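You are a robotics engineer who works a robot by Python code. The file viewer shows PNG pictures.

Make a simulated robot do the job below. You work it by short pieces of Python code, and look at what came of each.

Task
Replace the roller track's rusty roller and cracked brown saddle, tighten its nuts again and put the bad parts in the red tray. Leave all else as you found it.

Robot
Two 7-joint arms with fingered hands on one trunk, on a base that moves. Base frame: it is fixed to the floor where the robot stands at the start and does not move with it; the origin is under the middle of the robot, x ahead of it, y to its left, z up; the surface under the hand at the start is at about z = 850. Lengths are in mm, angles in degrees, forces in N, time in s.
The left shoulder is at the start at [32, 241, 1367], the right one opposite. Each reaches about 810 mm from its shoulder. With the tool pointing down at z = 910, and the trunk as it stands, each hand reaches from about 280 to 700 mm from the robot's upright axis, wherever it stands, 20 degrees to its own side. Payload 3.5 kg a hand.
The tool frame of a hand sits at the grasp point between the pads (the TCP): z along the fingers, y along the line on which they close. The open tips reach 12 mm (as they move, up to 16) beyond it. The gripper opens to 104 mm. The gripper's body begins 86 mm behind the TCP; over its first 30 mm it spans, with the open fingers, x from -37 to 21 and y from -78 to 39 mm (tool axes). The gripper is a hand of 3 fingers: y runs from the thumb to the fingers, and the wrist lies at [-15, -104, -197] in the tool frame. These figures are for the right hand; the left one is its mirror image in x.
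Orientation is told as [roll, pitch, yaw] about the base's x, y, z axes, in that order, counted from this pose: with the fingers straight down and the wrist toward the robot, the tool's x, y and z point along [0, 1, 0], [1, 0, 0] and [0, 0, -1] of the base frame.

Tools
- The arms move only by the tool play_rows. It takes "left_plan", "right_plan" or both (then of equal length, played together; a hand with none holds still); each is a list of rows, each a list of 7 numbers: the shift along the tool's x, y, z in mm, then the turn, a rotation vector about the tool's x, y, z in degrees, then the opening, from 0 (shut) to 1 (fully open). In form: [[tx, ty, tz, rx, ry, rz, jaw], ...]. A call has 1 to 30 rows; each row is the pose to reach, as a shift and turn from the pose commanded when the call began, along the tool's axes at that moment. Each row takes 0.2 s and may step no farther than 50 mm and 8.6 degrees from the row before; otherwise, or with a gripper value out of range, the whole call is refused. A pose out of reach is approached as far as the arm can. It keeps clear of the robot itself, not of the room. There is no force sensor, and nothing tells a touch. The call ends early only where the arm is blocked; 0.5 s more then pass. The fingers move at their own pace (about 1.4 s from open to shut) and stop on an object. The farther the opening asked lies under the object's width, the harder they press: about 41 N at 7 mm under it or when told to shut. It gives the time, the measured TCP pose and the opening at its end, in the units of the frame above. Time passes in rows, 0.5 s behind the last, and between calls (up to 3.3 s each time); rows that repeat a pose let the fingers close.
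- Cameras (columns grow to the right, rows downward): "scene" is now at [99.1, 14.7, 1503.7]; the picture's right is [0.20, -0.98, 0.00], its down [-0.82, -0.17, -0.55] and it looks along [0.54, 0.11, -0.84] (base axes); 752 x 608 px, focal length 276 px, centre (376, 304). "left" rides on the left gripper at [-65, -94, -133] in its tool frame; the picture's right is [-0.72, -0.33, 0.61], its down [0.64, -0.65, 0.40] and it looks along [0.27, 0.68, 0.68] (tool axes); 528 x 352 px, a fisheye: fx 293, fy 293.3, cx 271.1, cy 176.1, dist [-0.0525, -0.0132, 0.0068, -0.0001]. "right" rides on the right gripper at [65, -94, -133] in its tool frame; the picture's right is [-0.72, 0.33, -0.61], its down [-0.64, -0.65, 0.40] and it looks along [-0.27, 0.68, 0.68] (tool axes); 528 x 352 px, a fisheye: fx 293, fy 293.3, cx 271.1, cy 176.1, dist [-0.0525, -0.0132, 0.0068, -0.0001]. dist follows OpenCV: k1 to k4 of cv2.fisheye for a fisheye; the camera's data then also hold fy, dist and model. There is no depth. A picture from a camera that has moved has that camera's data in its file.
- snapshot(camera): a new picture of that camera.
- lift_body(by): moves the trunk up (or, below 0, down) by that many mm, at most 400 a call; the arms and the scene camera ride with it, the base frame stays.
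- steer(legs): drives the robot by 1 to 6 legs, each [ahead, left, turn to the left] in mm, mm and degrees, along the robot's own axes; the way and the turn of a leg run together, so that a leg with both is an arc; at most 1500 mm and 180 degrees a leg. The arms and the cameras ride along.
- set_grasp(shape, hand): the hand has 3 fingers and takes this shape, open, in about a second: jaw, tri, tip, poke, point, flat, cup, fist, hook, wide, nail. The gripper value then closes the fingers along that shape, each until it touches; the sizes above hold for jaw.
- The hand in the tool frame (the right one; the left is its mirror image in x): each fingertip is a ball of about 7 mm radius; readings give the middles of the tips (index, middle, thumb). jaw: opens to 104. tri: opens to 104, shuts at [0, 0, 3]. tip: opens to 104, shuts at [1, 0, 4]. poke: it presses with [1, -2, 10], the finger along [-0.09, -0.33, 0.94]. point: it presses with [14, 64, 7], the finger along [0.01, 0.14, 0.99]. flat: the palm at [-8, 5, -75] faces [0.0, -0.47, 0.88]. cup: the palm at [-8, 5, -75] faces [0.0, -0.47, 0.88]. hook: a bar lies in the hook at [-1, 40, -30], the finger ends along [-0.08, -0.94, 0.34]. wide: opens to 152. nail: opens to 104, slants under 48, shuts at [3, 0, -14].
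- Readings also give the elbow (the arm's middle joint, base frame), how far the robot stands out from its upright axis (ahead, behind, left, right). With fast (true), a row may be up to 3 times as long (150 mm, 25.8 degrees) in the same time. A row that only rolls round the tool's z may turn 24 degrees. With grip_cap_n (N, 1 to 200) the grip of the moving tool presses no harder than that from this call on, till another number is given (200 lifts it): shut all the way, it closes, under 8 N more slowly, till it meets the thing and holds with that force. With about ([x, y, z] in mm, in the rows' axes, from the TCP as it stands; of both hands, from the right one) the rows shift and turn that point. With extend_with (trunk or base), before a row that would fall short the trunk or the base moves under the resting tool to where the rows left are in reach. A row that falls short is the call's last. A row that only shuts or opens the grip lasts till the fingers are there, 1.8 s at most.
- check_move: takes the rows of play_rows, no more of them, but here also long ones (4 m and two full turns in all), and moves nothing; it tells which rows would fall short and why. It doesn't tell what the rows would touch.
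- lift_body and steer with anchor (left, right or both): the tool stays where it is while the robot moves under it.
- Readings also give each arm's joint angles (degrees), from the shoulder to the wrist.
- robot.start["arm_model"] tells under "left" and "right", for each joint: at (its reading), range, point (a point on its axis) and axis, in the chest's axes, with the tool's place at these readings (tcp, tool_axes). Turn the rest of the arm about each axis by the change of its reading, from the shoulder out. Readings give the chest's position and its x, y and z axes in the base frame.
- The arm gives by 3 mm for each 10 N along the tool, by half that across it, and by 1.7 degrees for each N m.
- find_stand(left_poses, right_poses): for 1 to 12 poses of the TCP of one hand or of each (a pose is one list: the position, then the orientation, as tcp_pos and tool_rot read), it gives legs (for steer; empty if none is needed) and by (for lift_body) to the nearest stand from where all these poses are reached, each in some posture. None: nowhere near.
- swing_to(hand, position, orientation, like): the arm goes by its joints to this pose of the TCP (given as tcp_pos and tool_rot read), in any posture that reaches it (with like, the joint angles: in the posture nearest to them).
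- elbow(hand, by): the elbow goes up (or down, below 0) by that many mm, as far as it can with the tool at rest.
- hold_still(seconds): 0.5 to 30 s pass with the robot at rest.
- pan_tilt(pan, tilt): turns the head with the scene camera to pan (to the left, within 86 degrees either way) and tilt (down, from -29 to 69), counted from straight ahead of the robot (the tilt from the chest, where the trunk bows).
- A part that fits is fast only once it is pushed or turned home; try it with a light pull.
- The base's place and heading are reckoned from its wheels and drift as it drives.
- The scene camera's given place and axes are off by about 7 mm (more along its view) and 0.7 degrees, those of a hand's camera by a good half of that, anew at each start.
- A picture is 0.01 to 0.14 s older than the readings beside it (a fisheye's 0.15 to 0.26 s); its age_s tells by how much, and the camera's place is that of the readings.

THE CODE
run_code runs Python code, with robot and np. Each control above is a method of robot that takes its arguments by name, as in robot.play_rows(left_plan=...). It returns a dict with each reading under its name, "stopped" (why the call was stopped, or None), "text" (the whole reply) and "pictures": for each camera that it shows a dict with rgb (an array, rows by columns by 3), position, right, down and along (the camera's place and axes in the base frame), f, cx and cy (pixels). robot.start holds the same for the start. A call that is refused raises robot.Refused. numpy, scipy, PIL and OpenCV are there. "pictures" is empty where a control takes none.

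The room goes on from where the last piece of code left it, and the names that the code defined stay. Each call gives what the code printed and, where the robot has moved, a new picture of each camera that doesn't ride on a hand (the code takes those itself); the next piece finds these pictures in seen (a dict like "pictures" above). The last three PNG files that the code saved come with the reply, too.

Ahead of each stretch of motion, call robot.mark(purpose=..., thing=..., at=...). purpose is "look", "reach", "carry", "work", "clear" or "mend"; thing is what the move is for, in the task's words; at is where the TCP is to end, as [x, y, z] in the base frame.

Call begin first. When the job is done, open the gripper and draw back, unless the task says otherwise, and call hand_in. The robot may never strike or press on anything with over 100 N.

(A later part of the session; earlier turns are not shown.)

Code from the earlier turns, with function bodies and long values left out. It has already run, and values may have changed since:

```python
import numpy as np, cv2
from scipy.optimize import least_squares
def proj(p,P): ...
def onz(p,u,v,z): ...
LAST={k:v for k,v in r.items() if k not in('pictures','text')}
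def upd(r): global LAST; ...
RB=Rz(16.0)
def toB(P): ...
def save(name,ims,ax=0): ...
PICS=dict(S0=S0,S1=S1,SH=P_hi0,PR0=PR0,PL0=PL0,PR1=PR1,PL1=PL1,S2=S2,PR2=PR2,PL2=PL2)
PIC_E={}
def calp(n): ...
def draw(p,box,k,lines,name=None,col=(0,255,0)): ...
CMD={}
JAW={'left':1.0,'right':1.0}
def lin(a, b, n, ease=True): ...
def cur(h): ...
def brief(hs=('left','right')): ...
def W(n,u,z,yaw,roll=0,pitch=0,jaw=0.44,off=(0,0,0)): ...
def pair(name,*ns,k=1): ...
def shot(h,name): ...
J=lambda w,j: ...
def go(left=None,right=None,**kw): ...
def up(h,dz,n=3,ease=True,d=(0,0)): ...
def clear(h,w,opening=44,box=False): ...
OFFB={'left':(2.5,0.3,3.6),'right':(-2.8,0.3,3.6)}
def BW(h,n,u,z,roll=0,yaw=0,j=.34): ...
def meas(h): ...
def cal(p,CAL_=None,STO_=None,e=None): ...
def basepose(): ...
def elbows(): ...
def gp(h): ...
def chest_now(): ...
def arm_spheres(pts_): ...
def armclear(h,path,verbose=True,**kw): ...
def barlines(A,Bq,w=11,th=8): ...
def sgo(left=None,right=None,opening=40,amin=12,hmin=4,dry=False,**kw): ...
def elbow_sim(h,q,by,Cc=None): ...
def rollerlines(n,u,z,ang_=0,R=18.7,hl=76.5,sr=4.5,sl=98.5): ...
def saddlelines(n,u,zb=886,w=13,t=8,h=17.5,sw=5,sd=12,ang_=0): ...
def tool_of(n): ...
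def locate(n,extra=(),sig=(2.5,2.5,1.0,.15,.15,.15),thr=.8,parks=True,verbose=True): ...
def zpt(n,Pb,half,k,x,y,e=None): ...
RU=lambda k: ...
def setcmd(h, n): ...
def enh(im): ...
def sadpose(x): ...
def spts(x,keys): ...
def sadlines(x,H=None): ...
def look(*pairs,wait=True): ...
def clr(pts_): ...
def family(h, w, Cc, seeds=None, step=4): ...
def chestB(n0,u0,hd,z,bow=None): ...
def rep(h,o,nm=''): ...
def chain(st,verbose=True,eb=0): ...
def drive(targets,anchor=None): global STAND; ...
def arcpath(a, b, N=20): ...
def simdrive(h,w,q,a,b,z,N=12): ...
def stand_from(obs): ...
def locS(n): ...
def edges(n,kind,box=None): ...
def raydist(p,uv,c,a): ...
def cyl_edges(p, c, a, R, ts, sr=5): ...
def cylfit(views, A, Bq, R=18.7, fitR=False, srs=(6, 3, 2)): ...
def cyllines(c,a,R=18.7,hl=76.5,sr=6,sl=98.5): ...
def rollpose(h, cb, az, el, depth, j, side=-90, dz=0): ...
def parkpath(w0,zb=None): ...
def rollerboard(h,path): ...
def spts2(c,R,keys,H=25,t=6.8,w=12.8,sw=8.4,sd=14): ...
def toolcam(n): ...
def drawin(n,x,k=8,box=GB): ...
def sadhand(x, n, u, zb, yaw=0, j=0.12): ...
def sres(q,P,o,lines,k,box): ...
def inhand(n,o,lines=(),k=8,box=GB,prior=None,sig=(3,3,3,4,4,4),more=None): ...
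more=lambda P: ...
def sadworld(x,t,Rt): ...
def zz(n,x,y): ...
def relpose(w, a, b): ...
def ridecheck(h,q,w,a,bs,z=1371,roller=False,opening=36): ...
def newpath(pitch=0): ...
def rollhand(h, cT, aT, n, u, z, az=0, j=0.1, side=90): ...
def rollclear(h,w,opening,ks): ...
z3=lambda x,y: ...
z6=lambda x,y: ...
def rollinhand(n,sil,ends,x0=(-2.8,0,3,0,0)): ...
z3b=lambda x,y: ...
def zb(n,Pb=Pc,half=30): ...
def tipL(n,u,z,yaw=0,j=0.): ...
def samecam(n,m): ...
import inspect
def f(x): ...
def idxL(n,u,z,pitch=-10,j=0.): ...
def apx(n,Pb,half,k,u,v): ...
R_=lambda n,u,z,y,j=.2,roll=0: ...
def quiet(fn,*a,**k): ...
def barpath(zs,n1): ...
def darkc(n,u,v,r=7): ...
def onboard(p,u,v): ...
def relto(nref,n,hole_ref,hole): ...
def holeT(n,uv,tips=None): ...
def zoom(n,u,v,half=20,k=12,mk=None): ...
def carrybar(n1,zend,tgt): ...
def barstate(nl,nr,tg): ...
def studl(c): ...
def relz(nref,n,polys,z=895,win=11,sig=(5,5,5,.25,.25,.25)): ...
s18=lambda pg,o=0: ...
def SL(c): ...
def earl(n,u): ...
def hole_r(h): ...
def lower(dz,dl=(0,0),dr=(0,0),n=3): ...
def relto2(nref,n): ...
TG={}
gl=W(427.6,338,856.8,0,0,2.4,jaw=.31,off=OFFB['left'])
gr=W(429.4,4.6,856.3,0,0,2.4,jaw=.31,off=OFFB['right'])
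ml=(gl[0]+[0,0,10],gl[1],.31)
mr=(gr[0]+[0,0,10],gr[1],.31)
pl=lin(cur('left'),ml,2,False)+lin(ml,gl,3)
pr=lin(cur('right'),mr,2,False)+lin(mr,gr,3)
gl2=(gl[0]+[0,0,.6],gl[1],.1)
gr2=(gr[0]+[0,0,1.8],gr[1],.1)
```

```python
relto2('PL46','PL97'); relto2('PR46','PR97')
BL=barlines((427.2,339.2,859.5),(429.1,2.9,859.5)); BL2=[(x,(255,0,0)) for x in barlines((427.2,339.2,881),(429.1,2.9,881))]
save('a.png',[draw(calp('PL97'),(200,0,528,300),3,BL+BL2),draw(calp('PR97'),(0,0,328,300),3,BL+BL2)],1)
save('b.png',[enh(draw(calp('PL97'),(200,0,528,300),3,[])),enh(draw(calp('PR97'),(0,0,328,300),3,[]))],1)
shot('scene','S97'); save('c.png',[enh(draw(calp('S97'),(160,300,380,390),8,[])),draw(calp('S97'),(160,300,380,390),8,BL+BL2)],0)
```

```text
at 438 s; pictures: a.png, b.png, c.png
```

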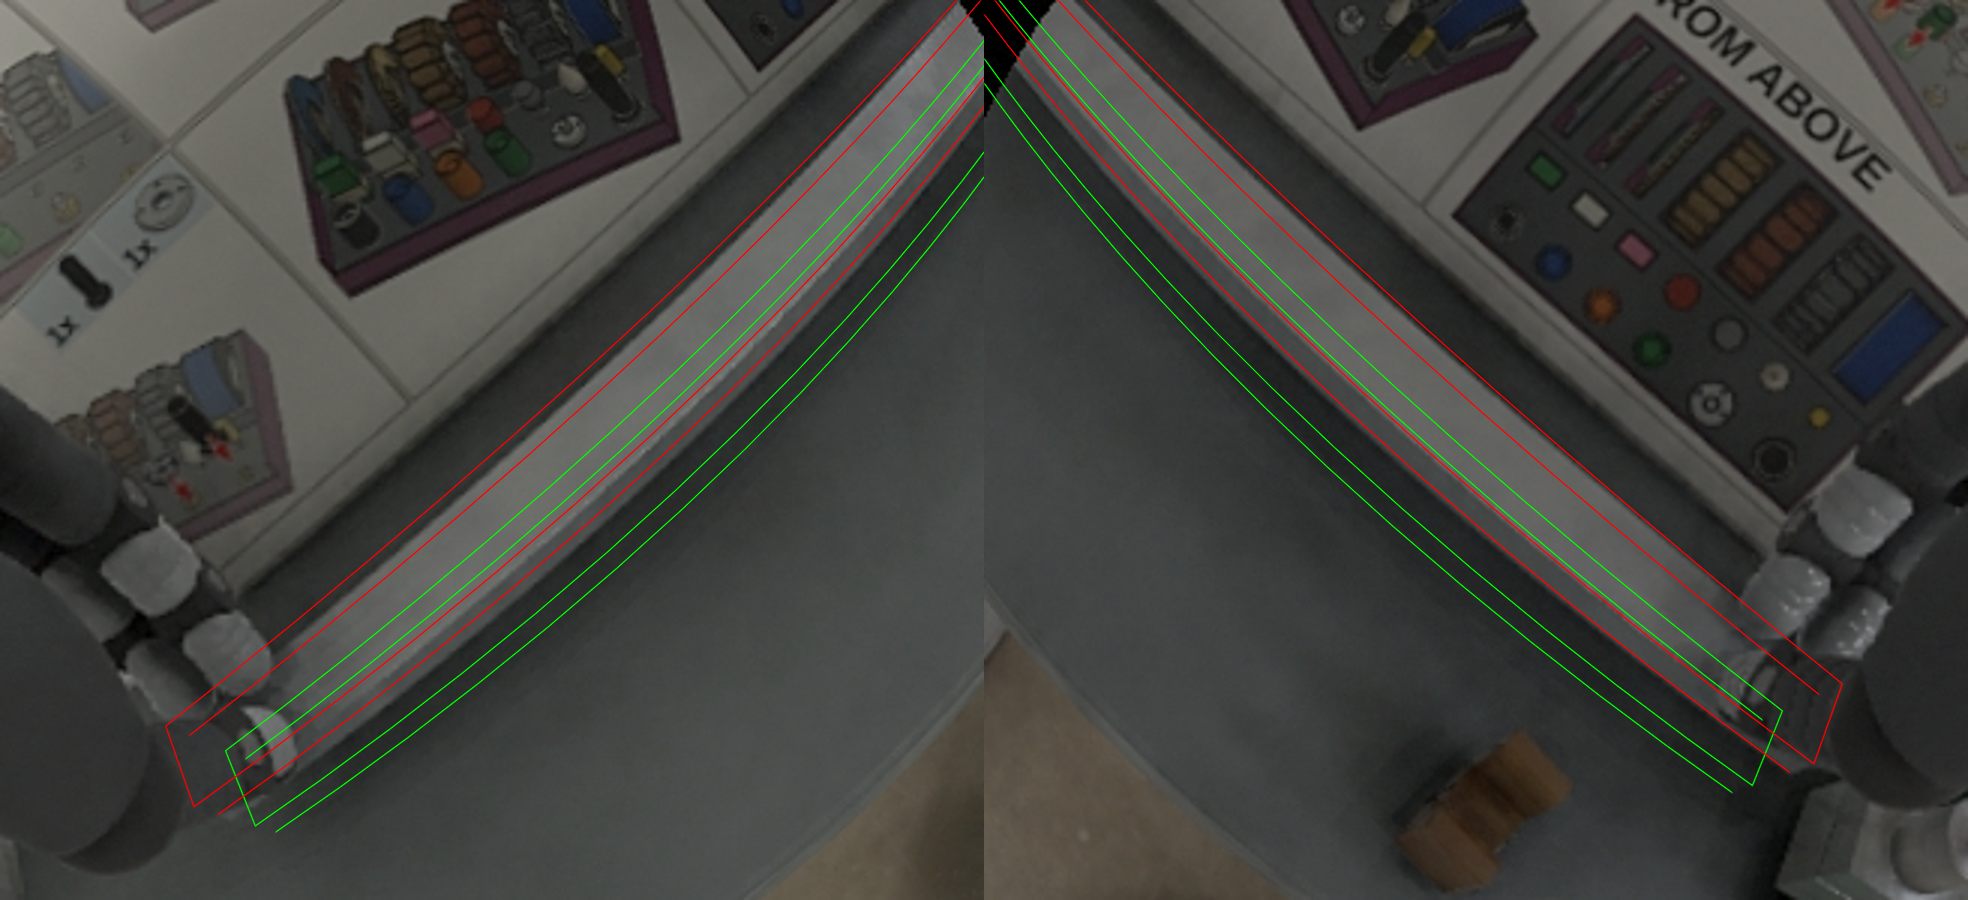

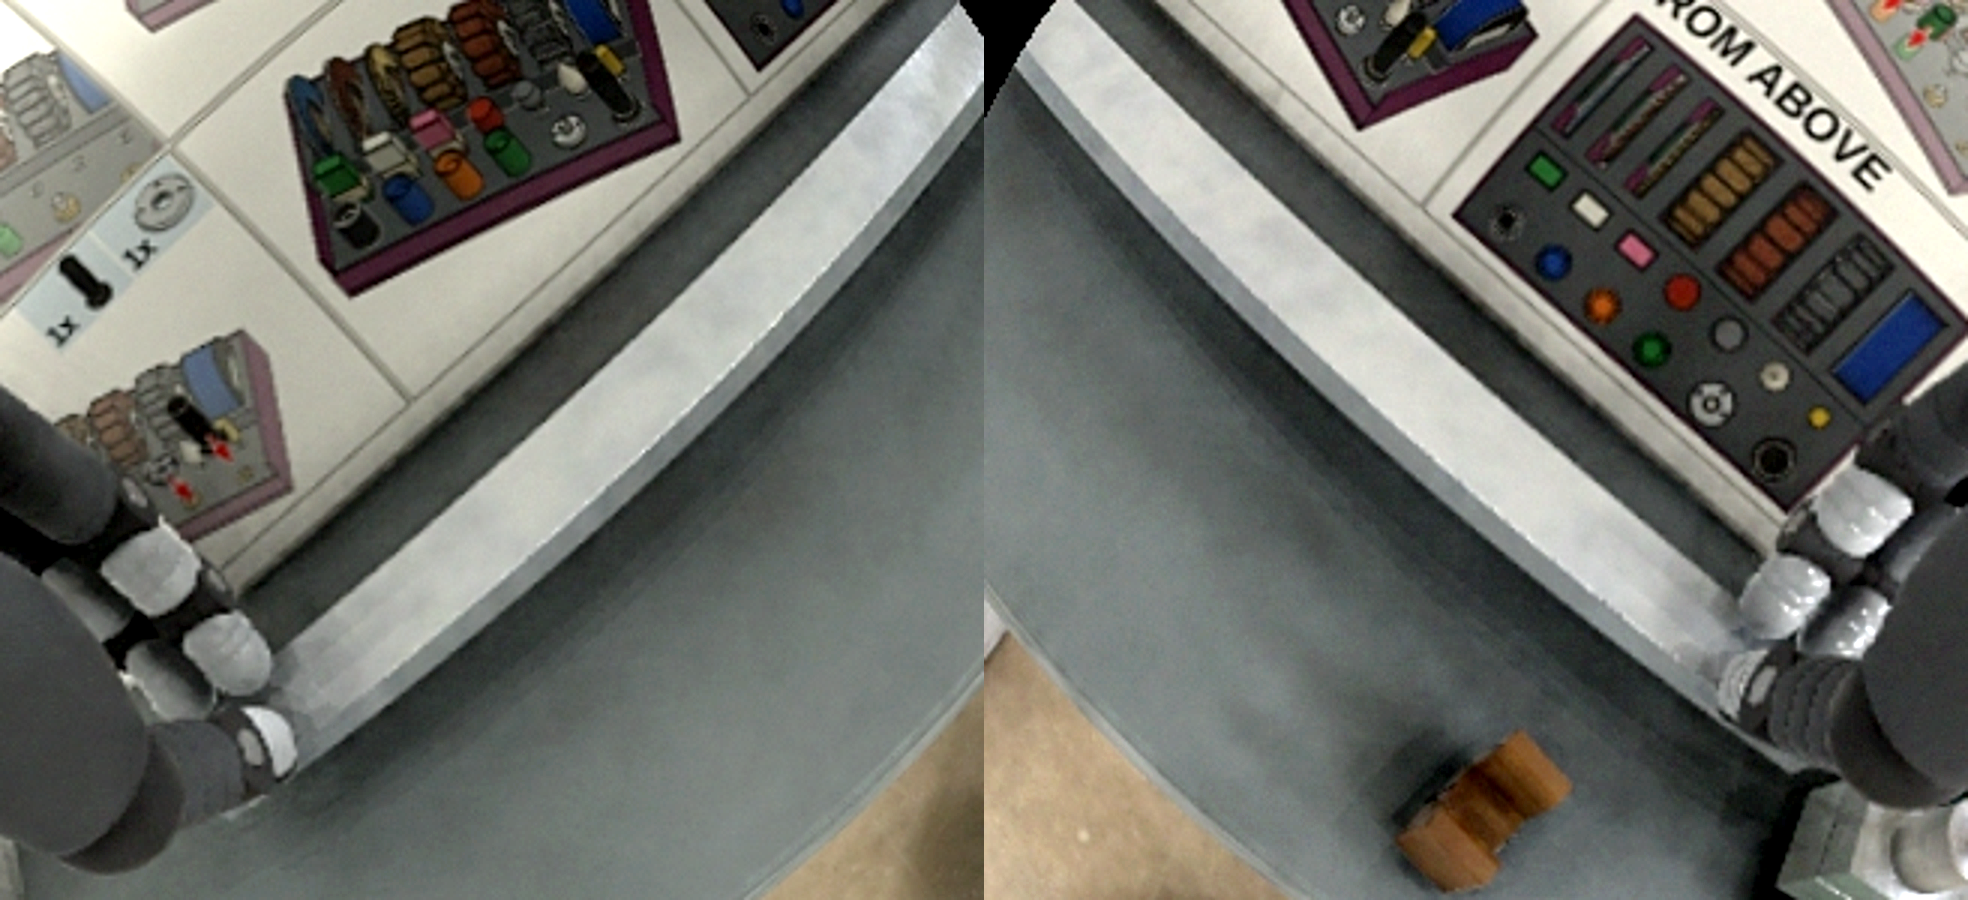

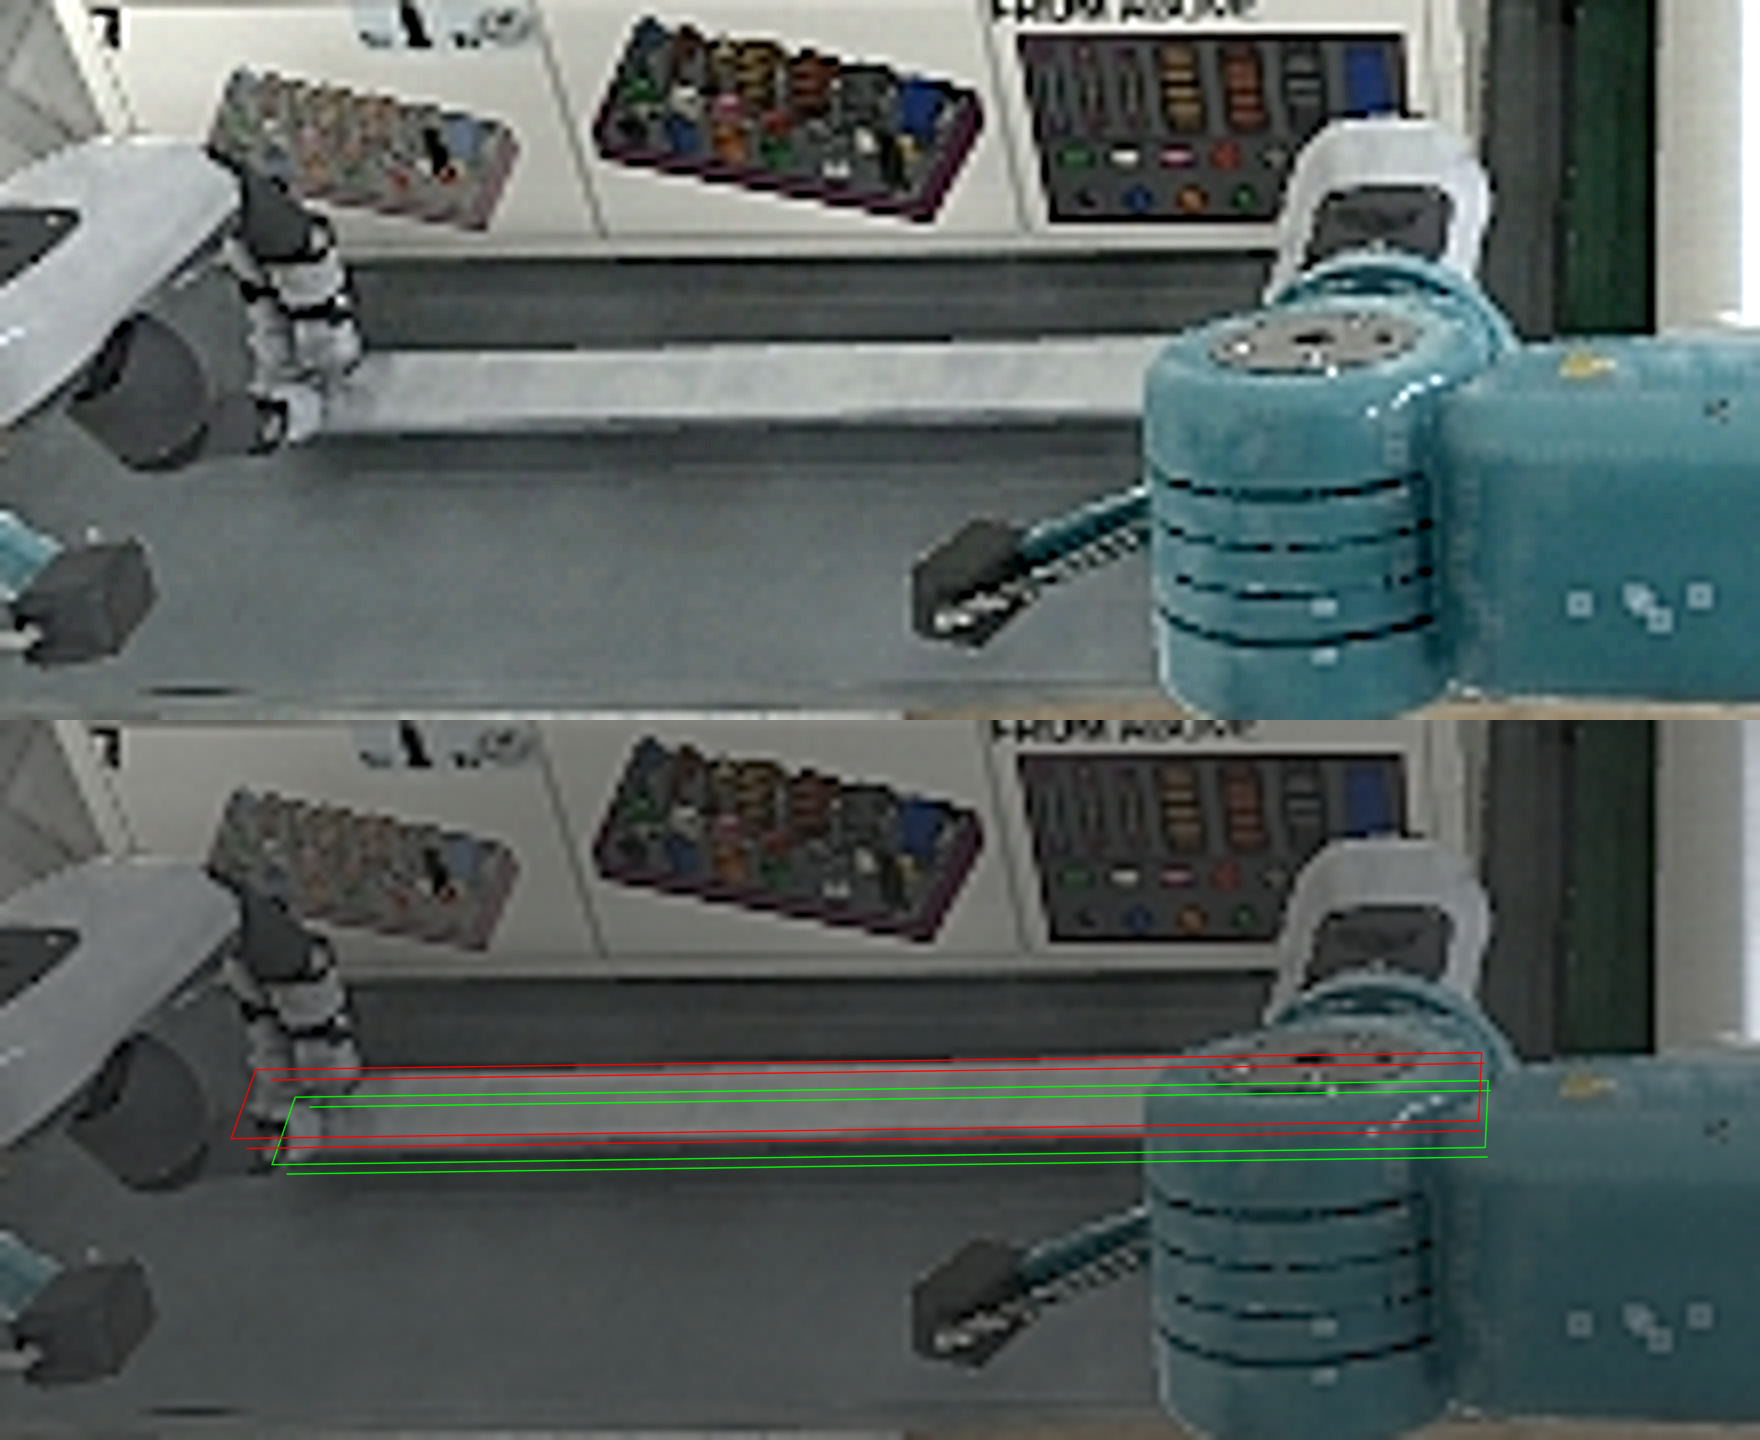

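```python
from scipy.ndimage import map_coordinates,gaussian_filter1d
def profile(n,u_,half=6,zs=870):
    p_=calp(n); ns=np.arange(395,465,.1); g=PICS[n]['rgb'].astype(float).mean(2); out=0
    for uu in np.linspace(u_-half,u_+half,13):
        uv=proj(p_,np.c_[ns,np.full_like(ns,uu),np.full_like(ns,zs)]@RB.T); out=out+map_coordinates(g,[uv[:,1],uv[:,0]],order=3)
    d=gaussian_filter1d(out/13,4,order=1); from scipy.signal import find_peaks
    pk=find_peaks(np.abs(d),height=np.abs(d).max()*.15)[0]; c_=toB(p_['position']); print(n,u_,'cam',c_.round(0),[(round(ns[i],1),round(d[i]*10,1)) for i in pk])
for n_,us in (('PL94',(300,240)),('PR94',(40,100)),('PL97',(300,240,180)),('PR97',(40,100,160))):
    for u_ in us: profile(n_,u_)
for u_ in (290,240,180,120): profile('S97',u_,25); profile('S87',u_,25)
```

```text
PL94 300 cam [ 332.  250. 1005.] [(np.float64(406.6), np.float64(9.3)), (np.float64(410.7), np.float64(30.4)), (np.float64(431.0), np.float64(-31.3)), (np.float64(463.8), np.float64(9.0))]
PL94 240 cam [ 332.  250. 1005.] [(np.float64(406.7), np.float64(12.1)), (np.float64(410.9), np.float64(42.2)), (np.float64(431.1), np.float64(-45.1))]
PR94 40 cam [ 331.   68. 1015.] [(np.float64(408.3), np.float64(9.1)), (np.float64(412.4), np.float64(28.5)), (np.float64(432.7), np.float64(-29.7))]
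PR94 100 cam [ 331.   68. 1015.] [(np.float64(408.2), np.float64(7.7)), (np.float64(412.1), np.float64(32.9)), (np.float64(432.5), np.float64(-32.9))]
PL97 300 cam [ 327.  268. 1017.] [(np.float64(415.5), np.float64(23.4)), (np.float64(421.0), np.float64(20.4)), (np.float64(443.9), np.float64(-29.7)), (np.float64(464.3), np.float64(7.8))]
PL97 240 cam [ 327.  268. 1017.] [(np.float64(416.4), np.float64(22.8)), (np.float64(421.9), np.float64(31.1)), (np.float64(423.2), np.float64(-5.7)), (np.float64(444.9), np.float64(-37.6)), (np.float64(464.4), np.float64(6.7))]
PL97 180 cam [ 327.  268. 1017.] [(np.float64(417.3), np.float64(25.4)), (np.float64(422.9), np.float64(29.8)), (np.float64(445.9), np.float64(-38.6))]
PR97 40 cam [ 324.   69. 1015.] [(np.float64(419.3), np.float64(22.2)), (np.float64(425.3), np.float64(17.6)), (np.float64(448.6), np.float64(-24.8))]
PR97 100 cam [ 324.   69. 1015.] [(np.float64(418.5), np.float64(21.2)), (np.float64(424.6), np.float64(23.3)), (np.float64(447.7), np.float64(-35.3)), (np.float64(464.3), np.float64(5.4))]
PR97 160 cam [ 324.   69. 1015.] [(np.float64(417.7), np.float64(21.5)), (np.float64(423.8), np.float64(18.1)), (np.float64(446.8), np.float64(-31.2)), (np.float64(464.4), np.float64(6.2))]
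S97 290 cam [ 169.  -85. 1501.] [(np.float64(403.1), np.float64(-4.4)), (np.float64(412.4), np.float64(-4.5)), (np.float64(415.8), np.float64(13.3)), (np.float64(420.1), np.float64(7.2)), (np.float64(438.1), np.float64(8.5)), (np.float64(441.4), np.float64(-28.6)), (np.float64(444.7), np.float64(9.2))]
S87 290 cam [ 169.  -85. 1501.] [(np.float64(399.8), np.float64(-3.9)), (np.float64(407.7), np.float64(-5.6)), (np.float64(411.0), np.float64(9.5)), (np.float64(415.5), np.float64(21.6)), (np.float64(418.8), np.float64(-7.8)), (np.float64(433.2), np.float64(8.1)), (np.float64(436.8), np.float64(-23.1)), (np.float64(441.7), np.float64(4.5))]
S97 240 cam [ 169.  -85. 1501.] [(np.float64(415.1), np.float64(6.1)), (np.float64(420.0), np.float64(19.5)), (np.float64(423.3), np.float64(-5.9)), (np.float64(437.8), np.float64(6.4)), (np.float64(441.7), np.float64(-18.4)), (np.float64(446.6), np.float64(4.4))]
S87 240 cam [ 169.  -85. 1501.] [(np.float64(400.1), np.float64(-5.0)), (np.float64(409.0), np.float64(-4.0)), (np.float64(414.7), np.float64(19.8)), (np.float64(418.5), np.float64(-4.0)), (np.float64(438.2), np.float64(-26.1)), (np.float64(441.7), np.float64(9.2))]
S97 180 cam [ 169.  -85. 1501.] [(np.float64(419.5), np.float64(13.0)), (np.float64(439.7), np.float64(8.9)), (np.float64(443.0), np.float64(-33.6)), (np.float64(446.4), np.float64(11.2))]
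S87 180 cam [ 169.  -85. 1501.] [(np.float64(409.0), np.float64(-6.5)), (np.float64(412.2), np.float64(13.4)), (np.float64(417.1), np.float64(18.7)), (np.float64(420.3), np.float64(-6.7)), (np.float64(434.7), np.float64(9.5)), (np.float64(438.1), np.float64(-29.9)), (np.float64(441.5), np.float64(7.1))]
S97 120 cam [ 169.  -85. 1501.] [(np.float64(413.5), np.float64(-4.5)), (np.float64(417.2), np.float64(8.6)), (np.float64(421.3), np.float64(14.7)), (np.float64(424.8), np.float64(-4.4)), (np.float64(439.4), np.float64(5.9)), (np.float64(443.5), np.float64(-18.9)), (np.float64(448.3), np.float64(5.6))]
S87 120 cam [ 169.  -85. 1501.] [(np.float64(408.8), np.float64(-6.2)), (np.float64(411.6), np.float64(5.6)), (np.float64(416.7), np.float64(26.3)), (np.float64(419.9), np.float64(-6.5)), (np.float64(439.8), np.float64(-23.8)), (np.float64(443.4), np.float64(8.4))]
at 438 s; pictures: none, as the robot has not moved
```

```python
robot.mark(purpose='mend',thing='near keeper bar',at=(CMD['right'][0]-[0,0,18]).tolist())
pl=up('left',-18,4); pr=up('right',-18.5,4)
go(left=pl,right=pr)
cl,cr=cur('left'),cur('right')
pl=[J(cl,.31)]+lin(J(cl,.31),W(422,338,915,0,0,0,jaw=.31,off=OFFB['left']),4); pr=[J(cr,.31)]+lin(J(cr,.31),W(423,6,915,0,0,0,jaw=.31,off=OFFB['right']),4)
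sgo(left=pl,right=pr,opening=34,amin=25)
print([clear(h,cur(h),104) for h in CMD]); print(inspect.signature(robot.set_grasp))
look(('right','PR98'),('left','PL98'))
pair('a.png','PL98','PR98',k=1.8)
```

```text
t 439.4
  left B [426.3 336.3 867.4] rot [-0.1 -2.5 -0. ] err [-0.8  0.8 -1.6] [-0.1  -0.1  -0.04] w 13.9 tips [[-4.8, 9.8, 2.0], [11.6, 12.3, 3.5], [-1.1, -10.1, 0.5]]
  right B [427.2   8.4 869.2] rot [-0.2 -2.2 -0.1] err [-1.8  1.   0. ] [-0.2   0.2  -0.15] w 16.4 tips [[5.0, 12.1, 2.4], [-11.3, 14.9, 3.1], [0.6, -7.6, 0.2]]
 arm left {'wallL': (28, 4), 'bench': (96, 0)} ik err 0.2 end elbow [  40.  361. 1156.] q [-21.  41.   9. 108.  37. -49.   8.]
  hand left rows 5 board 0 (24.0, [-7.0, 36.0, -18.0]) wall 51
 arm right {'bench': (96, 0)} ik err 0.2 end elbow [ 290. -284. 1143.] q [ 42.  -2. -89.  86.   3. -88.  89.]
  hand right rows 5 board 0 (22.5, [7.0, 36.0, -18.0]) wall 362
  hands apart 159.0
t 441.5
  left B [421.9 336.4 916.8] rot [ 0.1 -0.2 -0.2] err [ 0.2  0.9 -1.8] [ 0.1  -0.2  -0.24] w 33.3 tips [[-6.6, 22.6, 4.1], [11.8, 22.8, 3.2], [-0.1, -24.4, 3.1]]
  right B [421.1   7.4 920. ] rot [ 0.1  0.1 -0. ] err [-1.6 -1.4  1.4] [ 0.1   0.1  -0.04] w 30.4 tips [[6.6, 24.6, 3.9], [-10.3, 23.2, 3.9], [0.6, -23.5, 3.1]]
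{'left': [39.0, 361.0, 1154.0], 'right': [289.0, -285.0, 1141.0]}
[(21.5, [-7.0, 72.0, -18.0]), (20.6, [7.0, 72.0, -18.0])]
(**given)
at 442 s; pictures: scene, a.png
```

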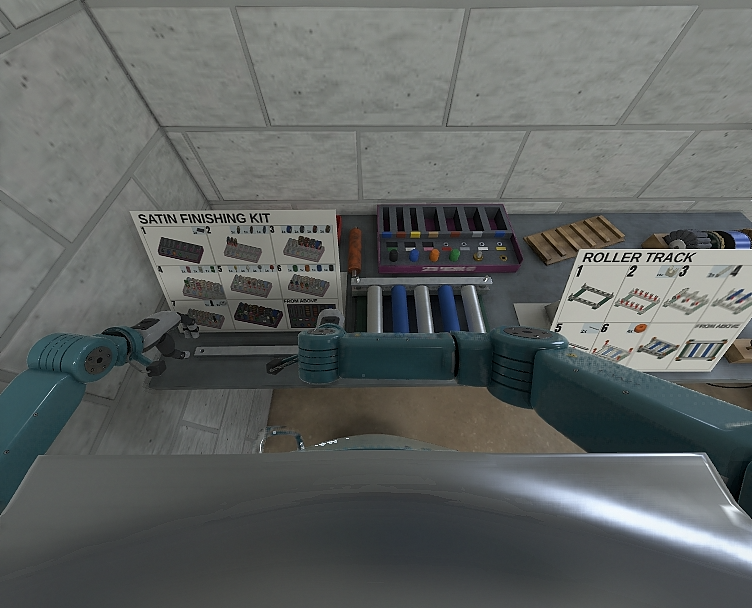

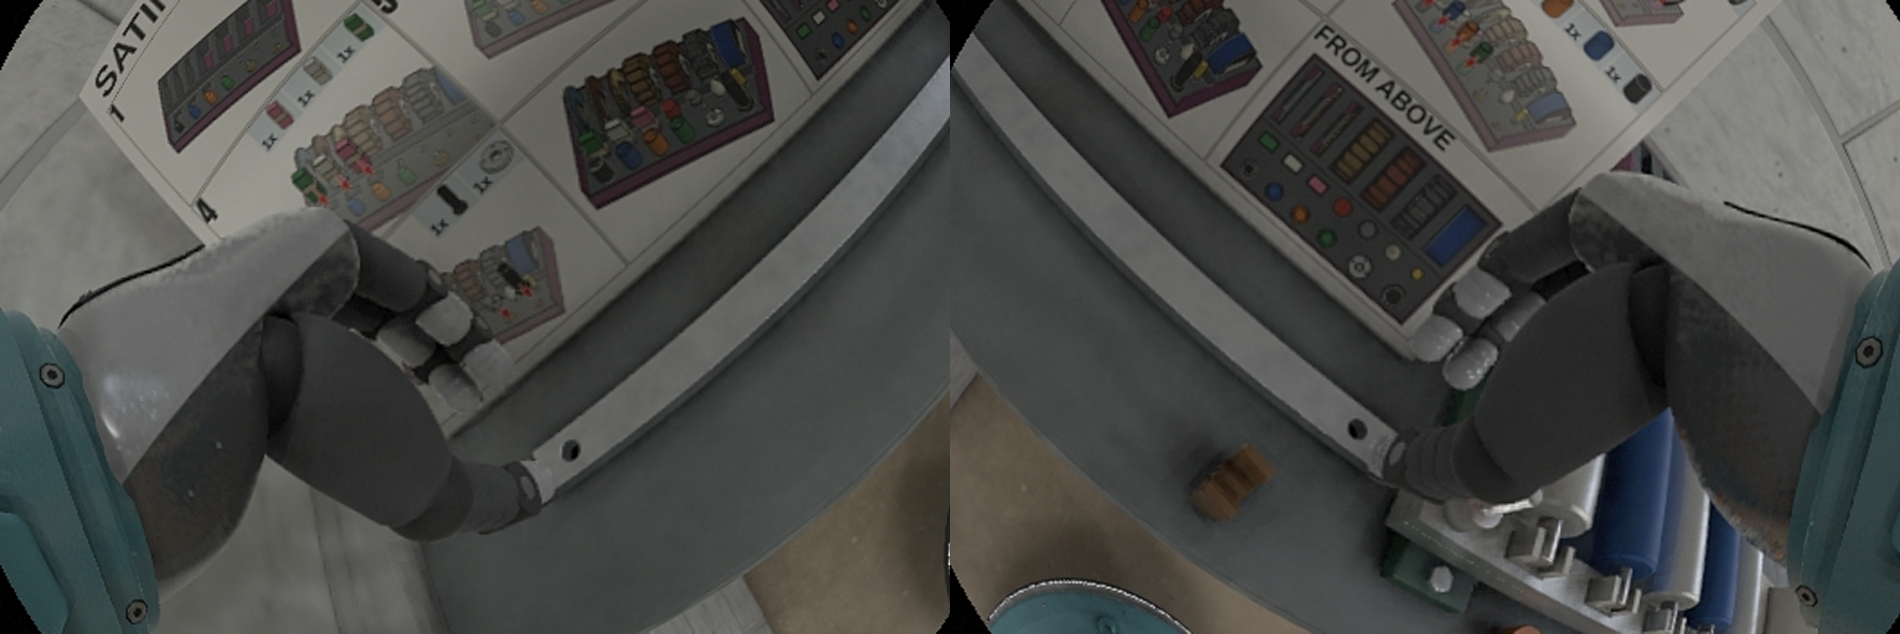

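```python
HB={}
for h,n_,nr,uv in (('left','PL98','PL46',(317,250)),('right','PR98','PR46',(226.3,238))):
    relto2(nr,n_); uv=darkc(n_,*uv,5.5); Hh=toB(onz(calp(n_),*uv,859.5)); t_,Rt_=tool_of(n_); bl=toB(t_+Rt_@OFFB[h]); print(h,uv.round(1),'hole',Hh.round(1),'ball',bl.round(1),'cmd',gp(h).round(1),'reading',toB(meas(h)[0]+meas(h)[1]@OFFB[h]).round(1)); HB[h]=Hh
r=upd(robot.elbow(hand='left',by=-25)); print(r['stopped'],elbows())
for h in ('left','right'):
    r=upd(robot.set_grasp(shape='nail',hand=h)); JAW[h]=1.; print(r['stopped'],r[h+'_shape'],r[h+'_width'],r[h+'_fingertips'])
brief()
pl=lin(cur('left'),W(HB['left'][0]-2,HB['left'][1]-2,900,0,jaw=.31,off=(-1.5,0,0)),1); pr=lin(cur('right'),W(HB['right'][0]-2,HB['right'][1]+2,900,0,jaw=.31,off=(1.5,0,0)),1)
pl=[J(cur('left'),.31)]+pl; pr=[J(cur('right'),.31)]+pr
sgo(left=pl,right=pr,opening=50,amin=25)
look(('right','PR99'),('left','PL99')); brief()
pair('a.png','PL99','PR99',k=1.8)
```

```text
left [316.9 250. ] hole [428.1 339.3 859.5] ball [421.6 339.4 914.7] cmd [422. 338. 915.] reading [422.4 338.8 912.8]
right [225.9 238.1] hole [429.9   2.1 859.5] ball [422.2   4.5 916.7] cmd [423.   6. 915.] reading [421.6   4.9 916.4]
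None {'left': [40.0, 325.0, 1127.0], 'right': [289.0, -286.0, 1141.0]}
None nail 98.0 [[-1.1, 58.0, 2.9], [9.4, -4.0, -43.8], [-0.1, -59.7, 1.3]]
None nail 98.5 [[0.4, 58.0, 2.9], [-9.2, -3.0, -43.3], [0.0, -59.1, 1.8]]
  left B [422.2 336.3 916.3] rot [ 0.1 -0.1 -0.2] err [ 0.5  0.8 -2.3] [ 0.1  -0.1  -0.24] w 98.4 tips [[-1.1, 58.0, 2.9], [9.2, -4.5, -47.1], [-0.3, -59.5, 1.5]]
  right B [421.2   7.7 919.9] rot [ 0.2  0.1 -0. ] err [-1.5 -1.1  1.3] [ 0.2   0.1  -0.04] w 98.5 tips [[0.4, 58.0, 2.9], [-9.2, -3.0, -43.3], [0.0, -59.1, 1.8]]
 arm left {'wallL': (62, 1)} ik err 0.1 end elbow [  45.  322. 1124.] q [-17.  32.  13. 104.  36. -53.  -4.]
  hand left rows 2 board 1 (31.9, [-7.0, 44.0, -18.0]) wall 48
 arm right {} ik err 0.2 end elbow [ 288. -287. 1141.] q [ 42.  -2. -90.  83.   3. -84.  90.]
  hand right rows 2 board 1 (30.3, [7.0, 44.0, -18.0]) wall 362
  hands apart 159.0
t 447.2
  left B [426.2 340.  899.2] rot [ 0.1 -0.1 -0.2] err [ 0.1  1.3 -0.8] [ 0.1  -0.1  -0.24] w 31.9 tips [[-1.8, 21.9, -14.7], [9.2, -4.5, -47.1], [-1.4, -23.9, -14.9]]
  right B [427.5   2.4 901.1] rot [ 0.1  0.1 -0.1] err [-0.4 -0.2  1.1] [ 0.1   0.1  -0.14] w 32.9 tips [[1.6, 22.8, -13.9], [-9.3, -4.0, -46.7], [2.2, -23.8, -15.1]]
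{'left': [42.0, 323.0, 1122.0], 'right': [287.0, -288.0, 1140.0]}
  left B [426.  340.1 899.5] rot [ 0.1 -0.1 -0.2] err [-0.1  1.3 -0.5] [ 0.1  -0.1  -0.24] w 31.8 tips [[-1.8, 21.9, -14.7], [9.2, -4.5, -47.1], [-1.4, -23.9, -14.9]]
  right B [427.6   2.3 900.9] rot [ 0.2  0.1 -0. ] err [-0.3 -0.3  0.9] [ 0.2   0.1  -0.04] w 32.9 tips [[1.6, 22.8, -13.9], [-9.3, -4.0, -46.7], [2.2, -23.8, -15.1]]
at 448 s; pictures: scene, a.png
```

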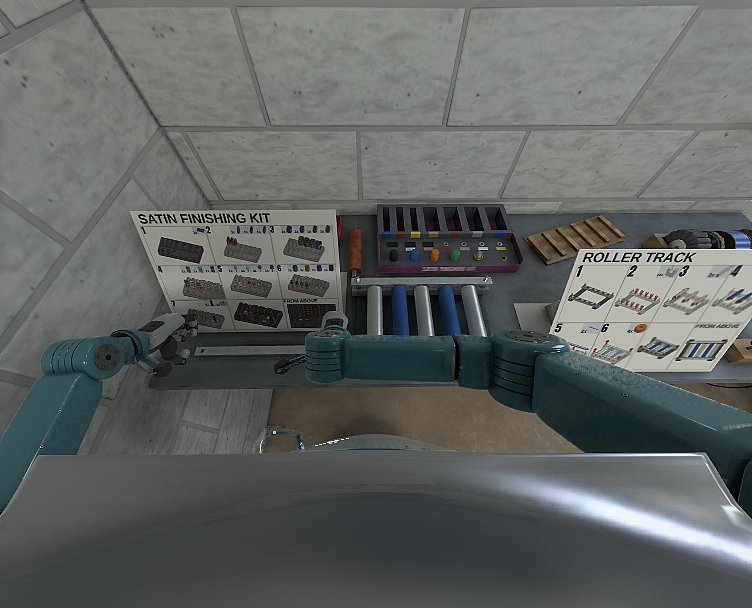

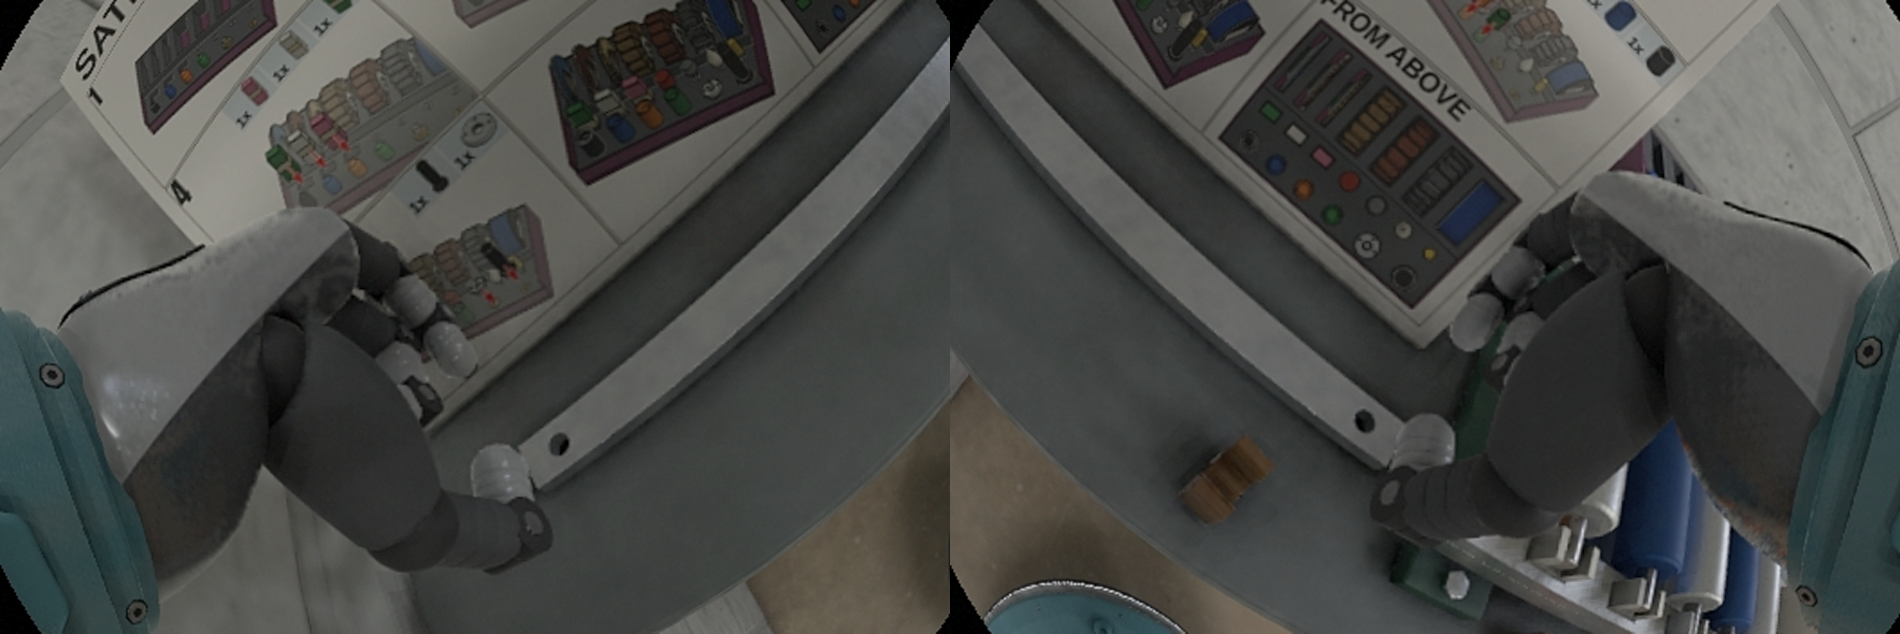

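```python
NO={'left':(-1.6,-1,-14.8),'right':(1.9,-.5,-14.5)}
for h,n_,nr,uv in (('left','PL99','PL46',(310.3,246.5)),('right','PR99','PR46',(230,233.5))):
    relto2(nr,n_); uv=darkc(n_,*uv,5.5); Hh=toB(onz(calp(n_),*uv,859.5)); t_,Rt_=tool_of(n_); print(h,'hole',Hh.round(1),'true-cmd',toB(t_-CMD[h][0]).round(1)); HB[h]=Hh; TG[h]=Hh-toB(t_-CMD[h][0])
gl=W(TG['left'][0],TG['left'][1]-3,858.3,0,jaw=.31,off=NO['left']); gr=W(TG['right'][0],TG['right'][1]+3,858.3,0,jaw=.31,off=NO['right'])
ml=(gl[0]+[0,0,12],gl[1],.31); mr=(gr[0]+[0,0,12],gr[1],.31)
pl=lin(cur('left'),ml,3,False)+lin(ml,gl,3); pr=lin(cur('right'),mr,3,False)+lin(mr,gr,3)
sgo(left=pl,right=pr,opening=40,amin=25,hmin=0)
look(('right','PR100'),('left','PL100')); brief()
pair('a.png','PL100','PR100',k=1.8)
save('b.png',[zoom('PL100',270,238,50,8),zoom('PR100',272,224,50,8)],1)
```

```text
left hole [428.3 339.2 859.5] true-cmd [-0.3  1.8 -0.4]
right hole [429.5   2.2 859.5] true-cmd [-0.4 -0.7  1.1]
 arm left {'wallL': (63, 0), 'bench': (74, 5)} ik err 0.0 end elbow [  58.  307. 1112.] q [-14.  29.   8.  92.  36. -44.  -9.]
  hand left rows 6 board 5 (5.1, [-7.0, 40.0, -18.0]) wall 49
 arm right {'bench': (74, 5)} ik err 0.1 end elbow [ 272. -271. 1131.] q [ 38.  -5. -93.  69.  -0. -74.  92.]
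  hand right rows 6 board 5 (4.6, [7.0, 40.0, -18.0]) wall 367
  hands apart 164.0
t 449.3
  left B [430.6 338.1 843.5] rot [ 0.1 -0.2 -0.2] err [1.  2.1 0. ] [ 0.1  -0.2  -0.24] w 31.8 tips [[-1.8, 21.9, -14.7], [9.2, -4.5, -47.1], [-1.4, -23.9, -14.9]]
  right B [429.4   3.5 845.4] rot [ 0.1  0.1 -0. ] err [-1.  -0.5  1.6] [ 0.1   0.1  -0.04] w 32.9 tips [[1.6, 22.8, -13.9], [-9.3, -4.0, -46.7], [2.2, -23.8, -15.1]]
{'left': [61.0, 309.0, 1114.0], 'right': [271.0, -274.0, 1134.0]}
  left B [430.5 338.1 843.5] rot [ 0.1 -0.2 -0.2] err [0.9 2.  0. ] [ 0.1  -0.2  -0.24] w 31.9 tips [[-1.8, 21.9, -14.7], [9.2, -4.5, -47.1], [-1.4, -23.9, -14.9]]
  right B [429.4   3.7 845.4] rot [ 0.2  0.1 -0. ] err [-1.1 -0.3  1.6] [ 0.2   0.1  -0.04] w 32.9 tips [[1.6, 22.8, -13.9], [-9.3, -4.0, -46.7], [2.2, -23.8, -15.1]]
at 450 s; pictures: scene, a.png, b.png
```

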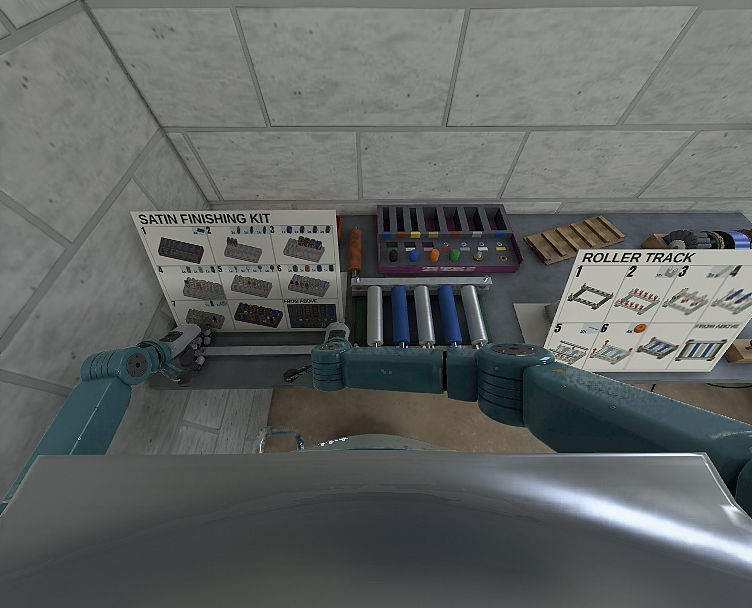

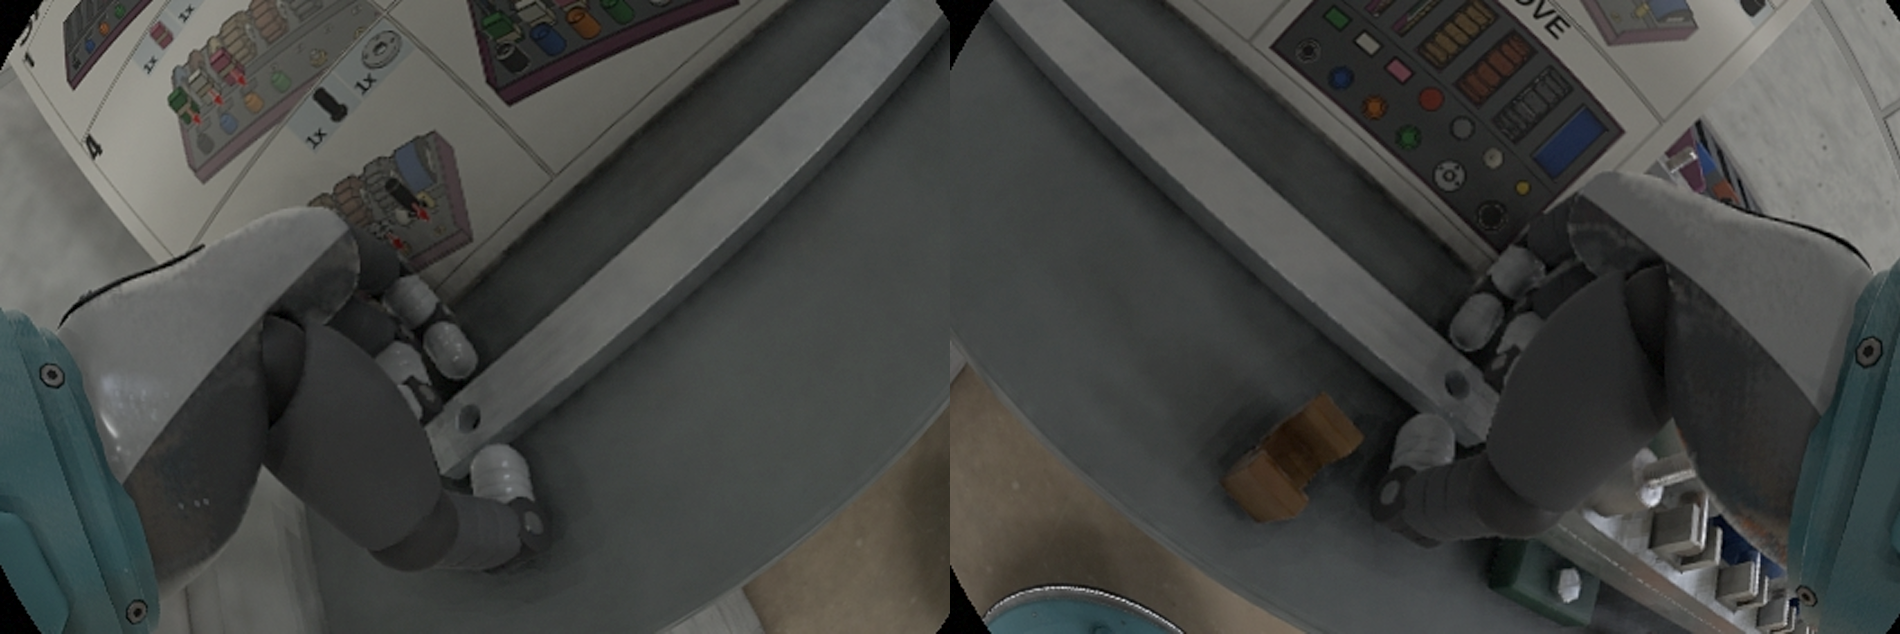

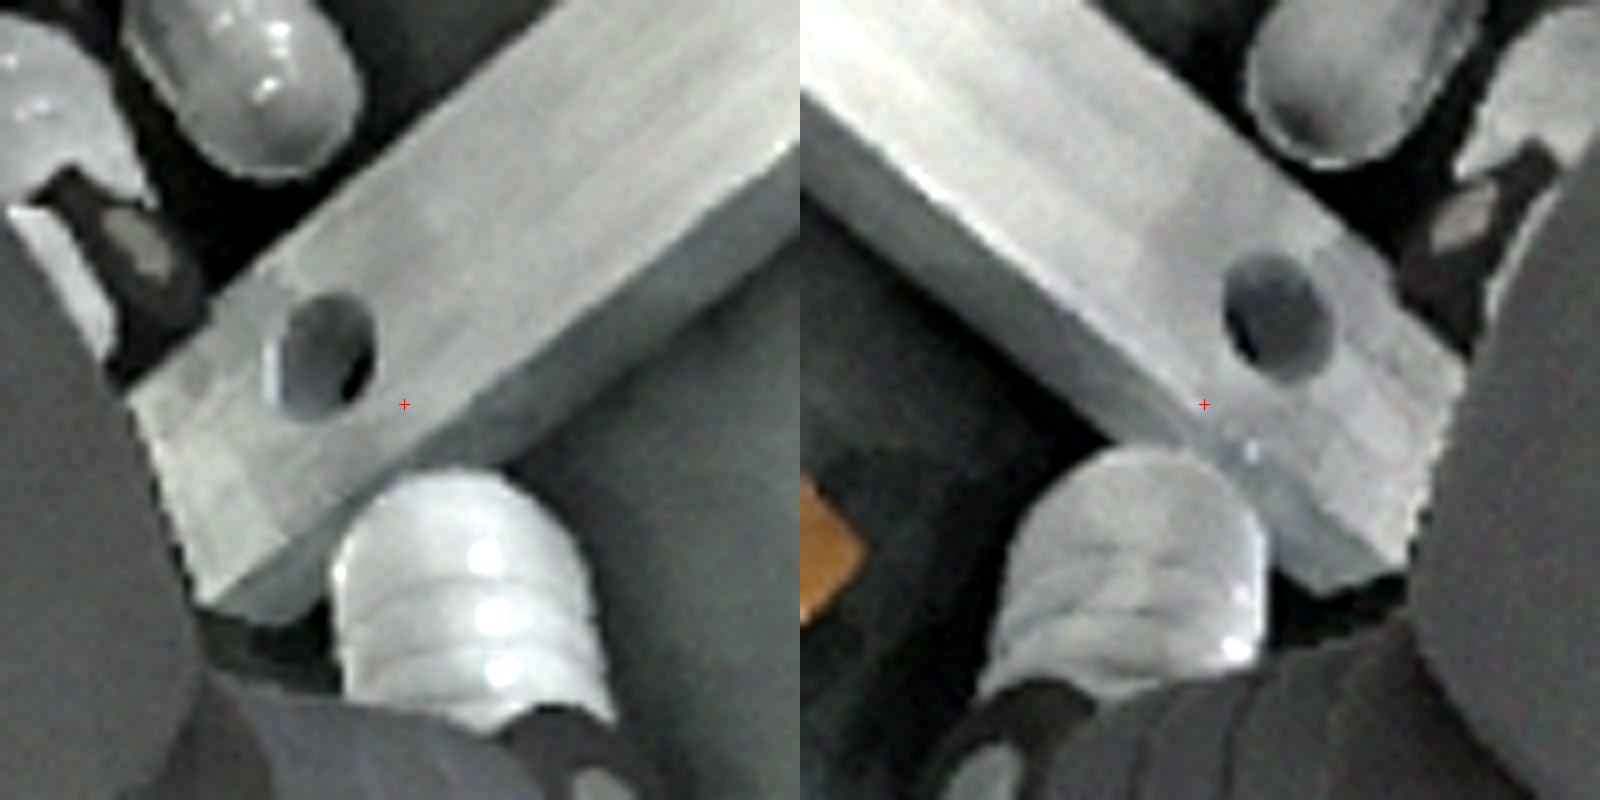

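```python
gl2=(gl[0]+RB@[-.5,0,-1.8],gl[1],.31); gr2=(gr[0]+RB@[0,0,-1.2],gr[1],.31)
go(left=[gl2,gl2,J(gl2,0)],right=[gr2,gr2,J(gr2,0)],grip_cap_n=10)
look(('right','PR101'),('left','PL101')); brief()
save('b.png',[zoom('PL101',270,238,50,8),zoom('PR101',272,224,50,8)],1)
```

```text
t 452.0
  left B [427.5 338.6 844.4] rot [ 0.1 -0.2 -0.2] err [-1.6  2.6  2.7] [ 0.1  -0.2  -0.24] w 18.0 tips [[-3.0, 14.7, -13.5], [9.4, -2.7, -52.4], [-1.8, -18.0, -14.5]]
  right B [428.9   3.5 845.2] rot [ 0.2  0.  -0. ] err [-1.5 -0.5  2.6] [ 0.2  -0.   -0.04] w 16.4 tips [[2.9, 15.9, -12.9], [-8.6, -3.9, -54.4], [2.0, -18.4, -15.1]]
  left B [427.4 338.6 844.6] rot [ 0.1 -0.3 -0.3] err [-1.7  2.6  2.9] [ 0.1  -0.3  -0.34] w 17.7 tips [[-3.0, 14.7, -13.5], [9.4, -3.5, -56.4], [-1.8, -18.0, -14.5]]
  right B [428.9   3.5 845.2] rot [ 0.2  0.  -0. ] err [-1.5 -0.5  2.6] [ 0.2  -0.   -0.04] w 16.4 tips [[2.9, 15.9, -12.9], [-8.2, -4.0, -57.6], [2.1, -17.1, -15.5]]
at 452 s; pictures: scene, b.png
```

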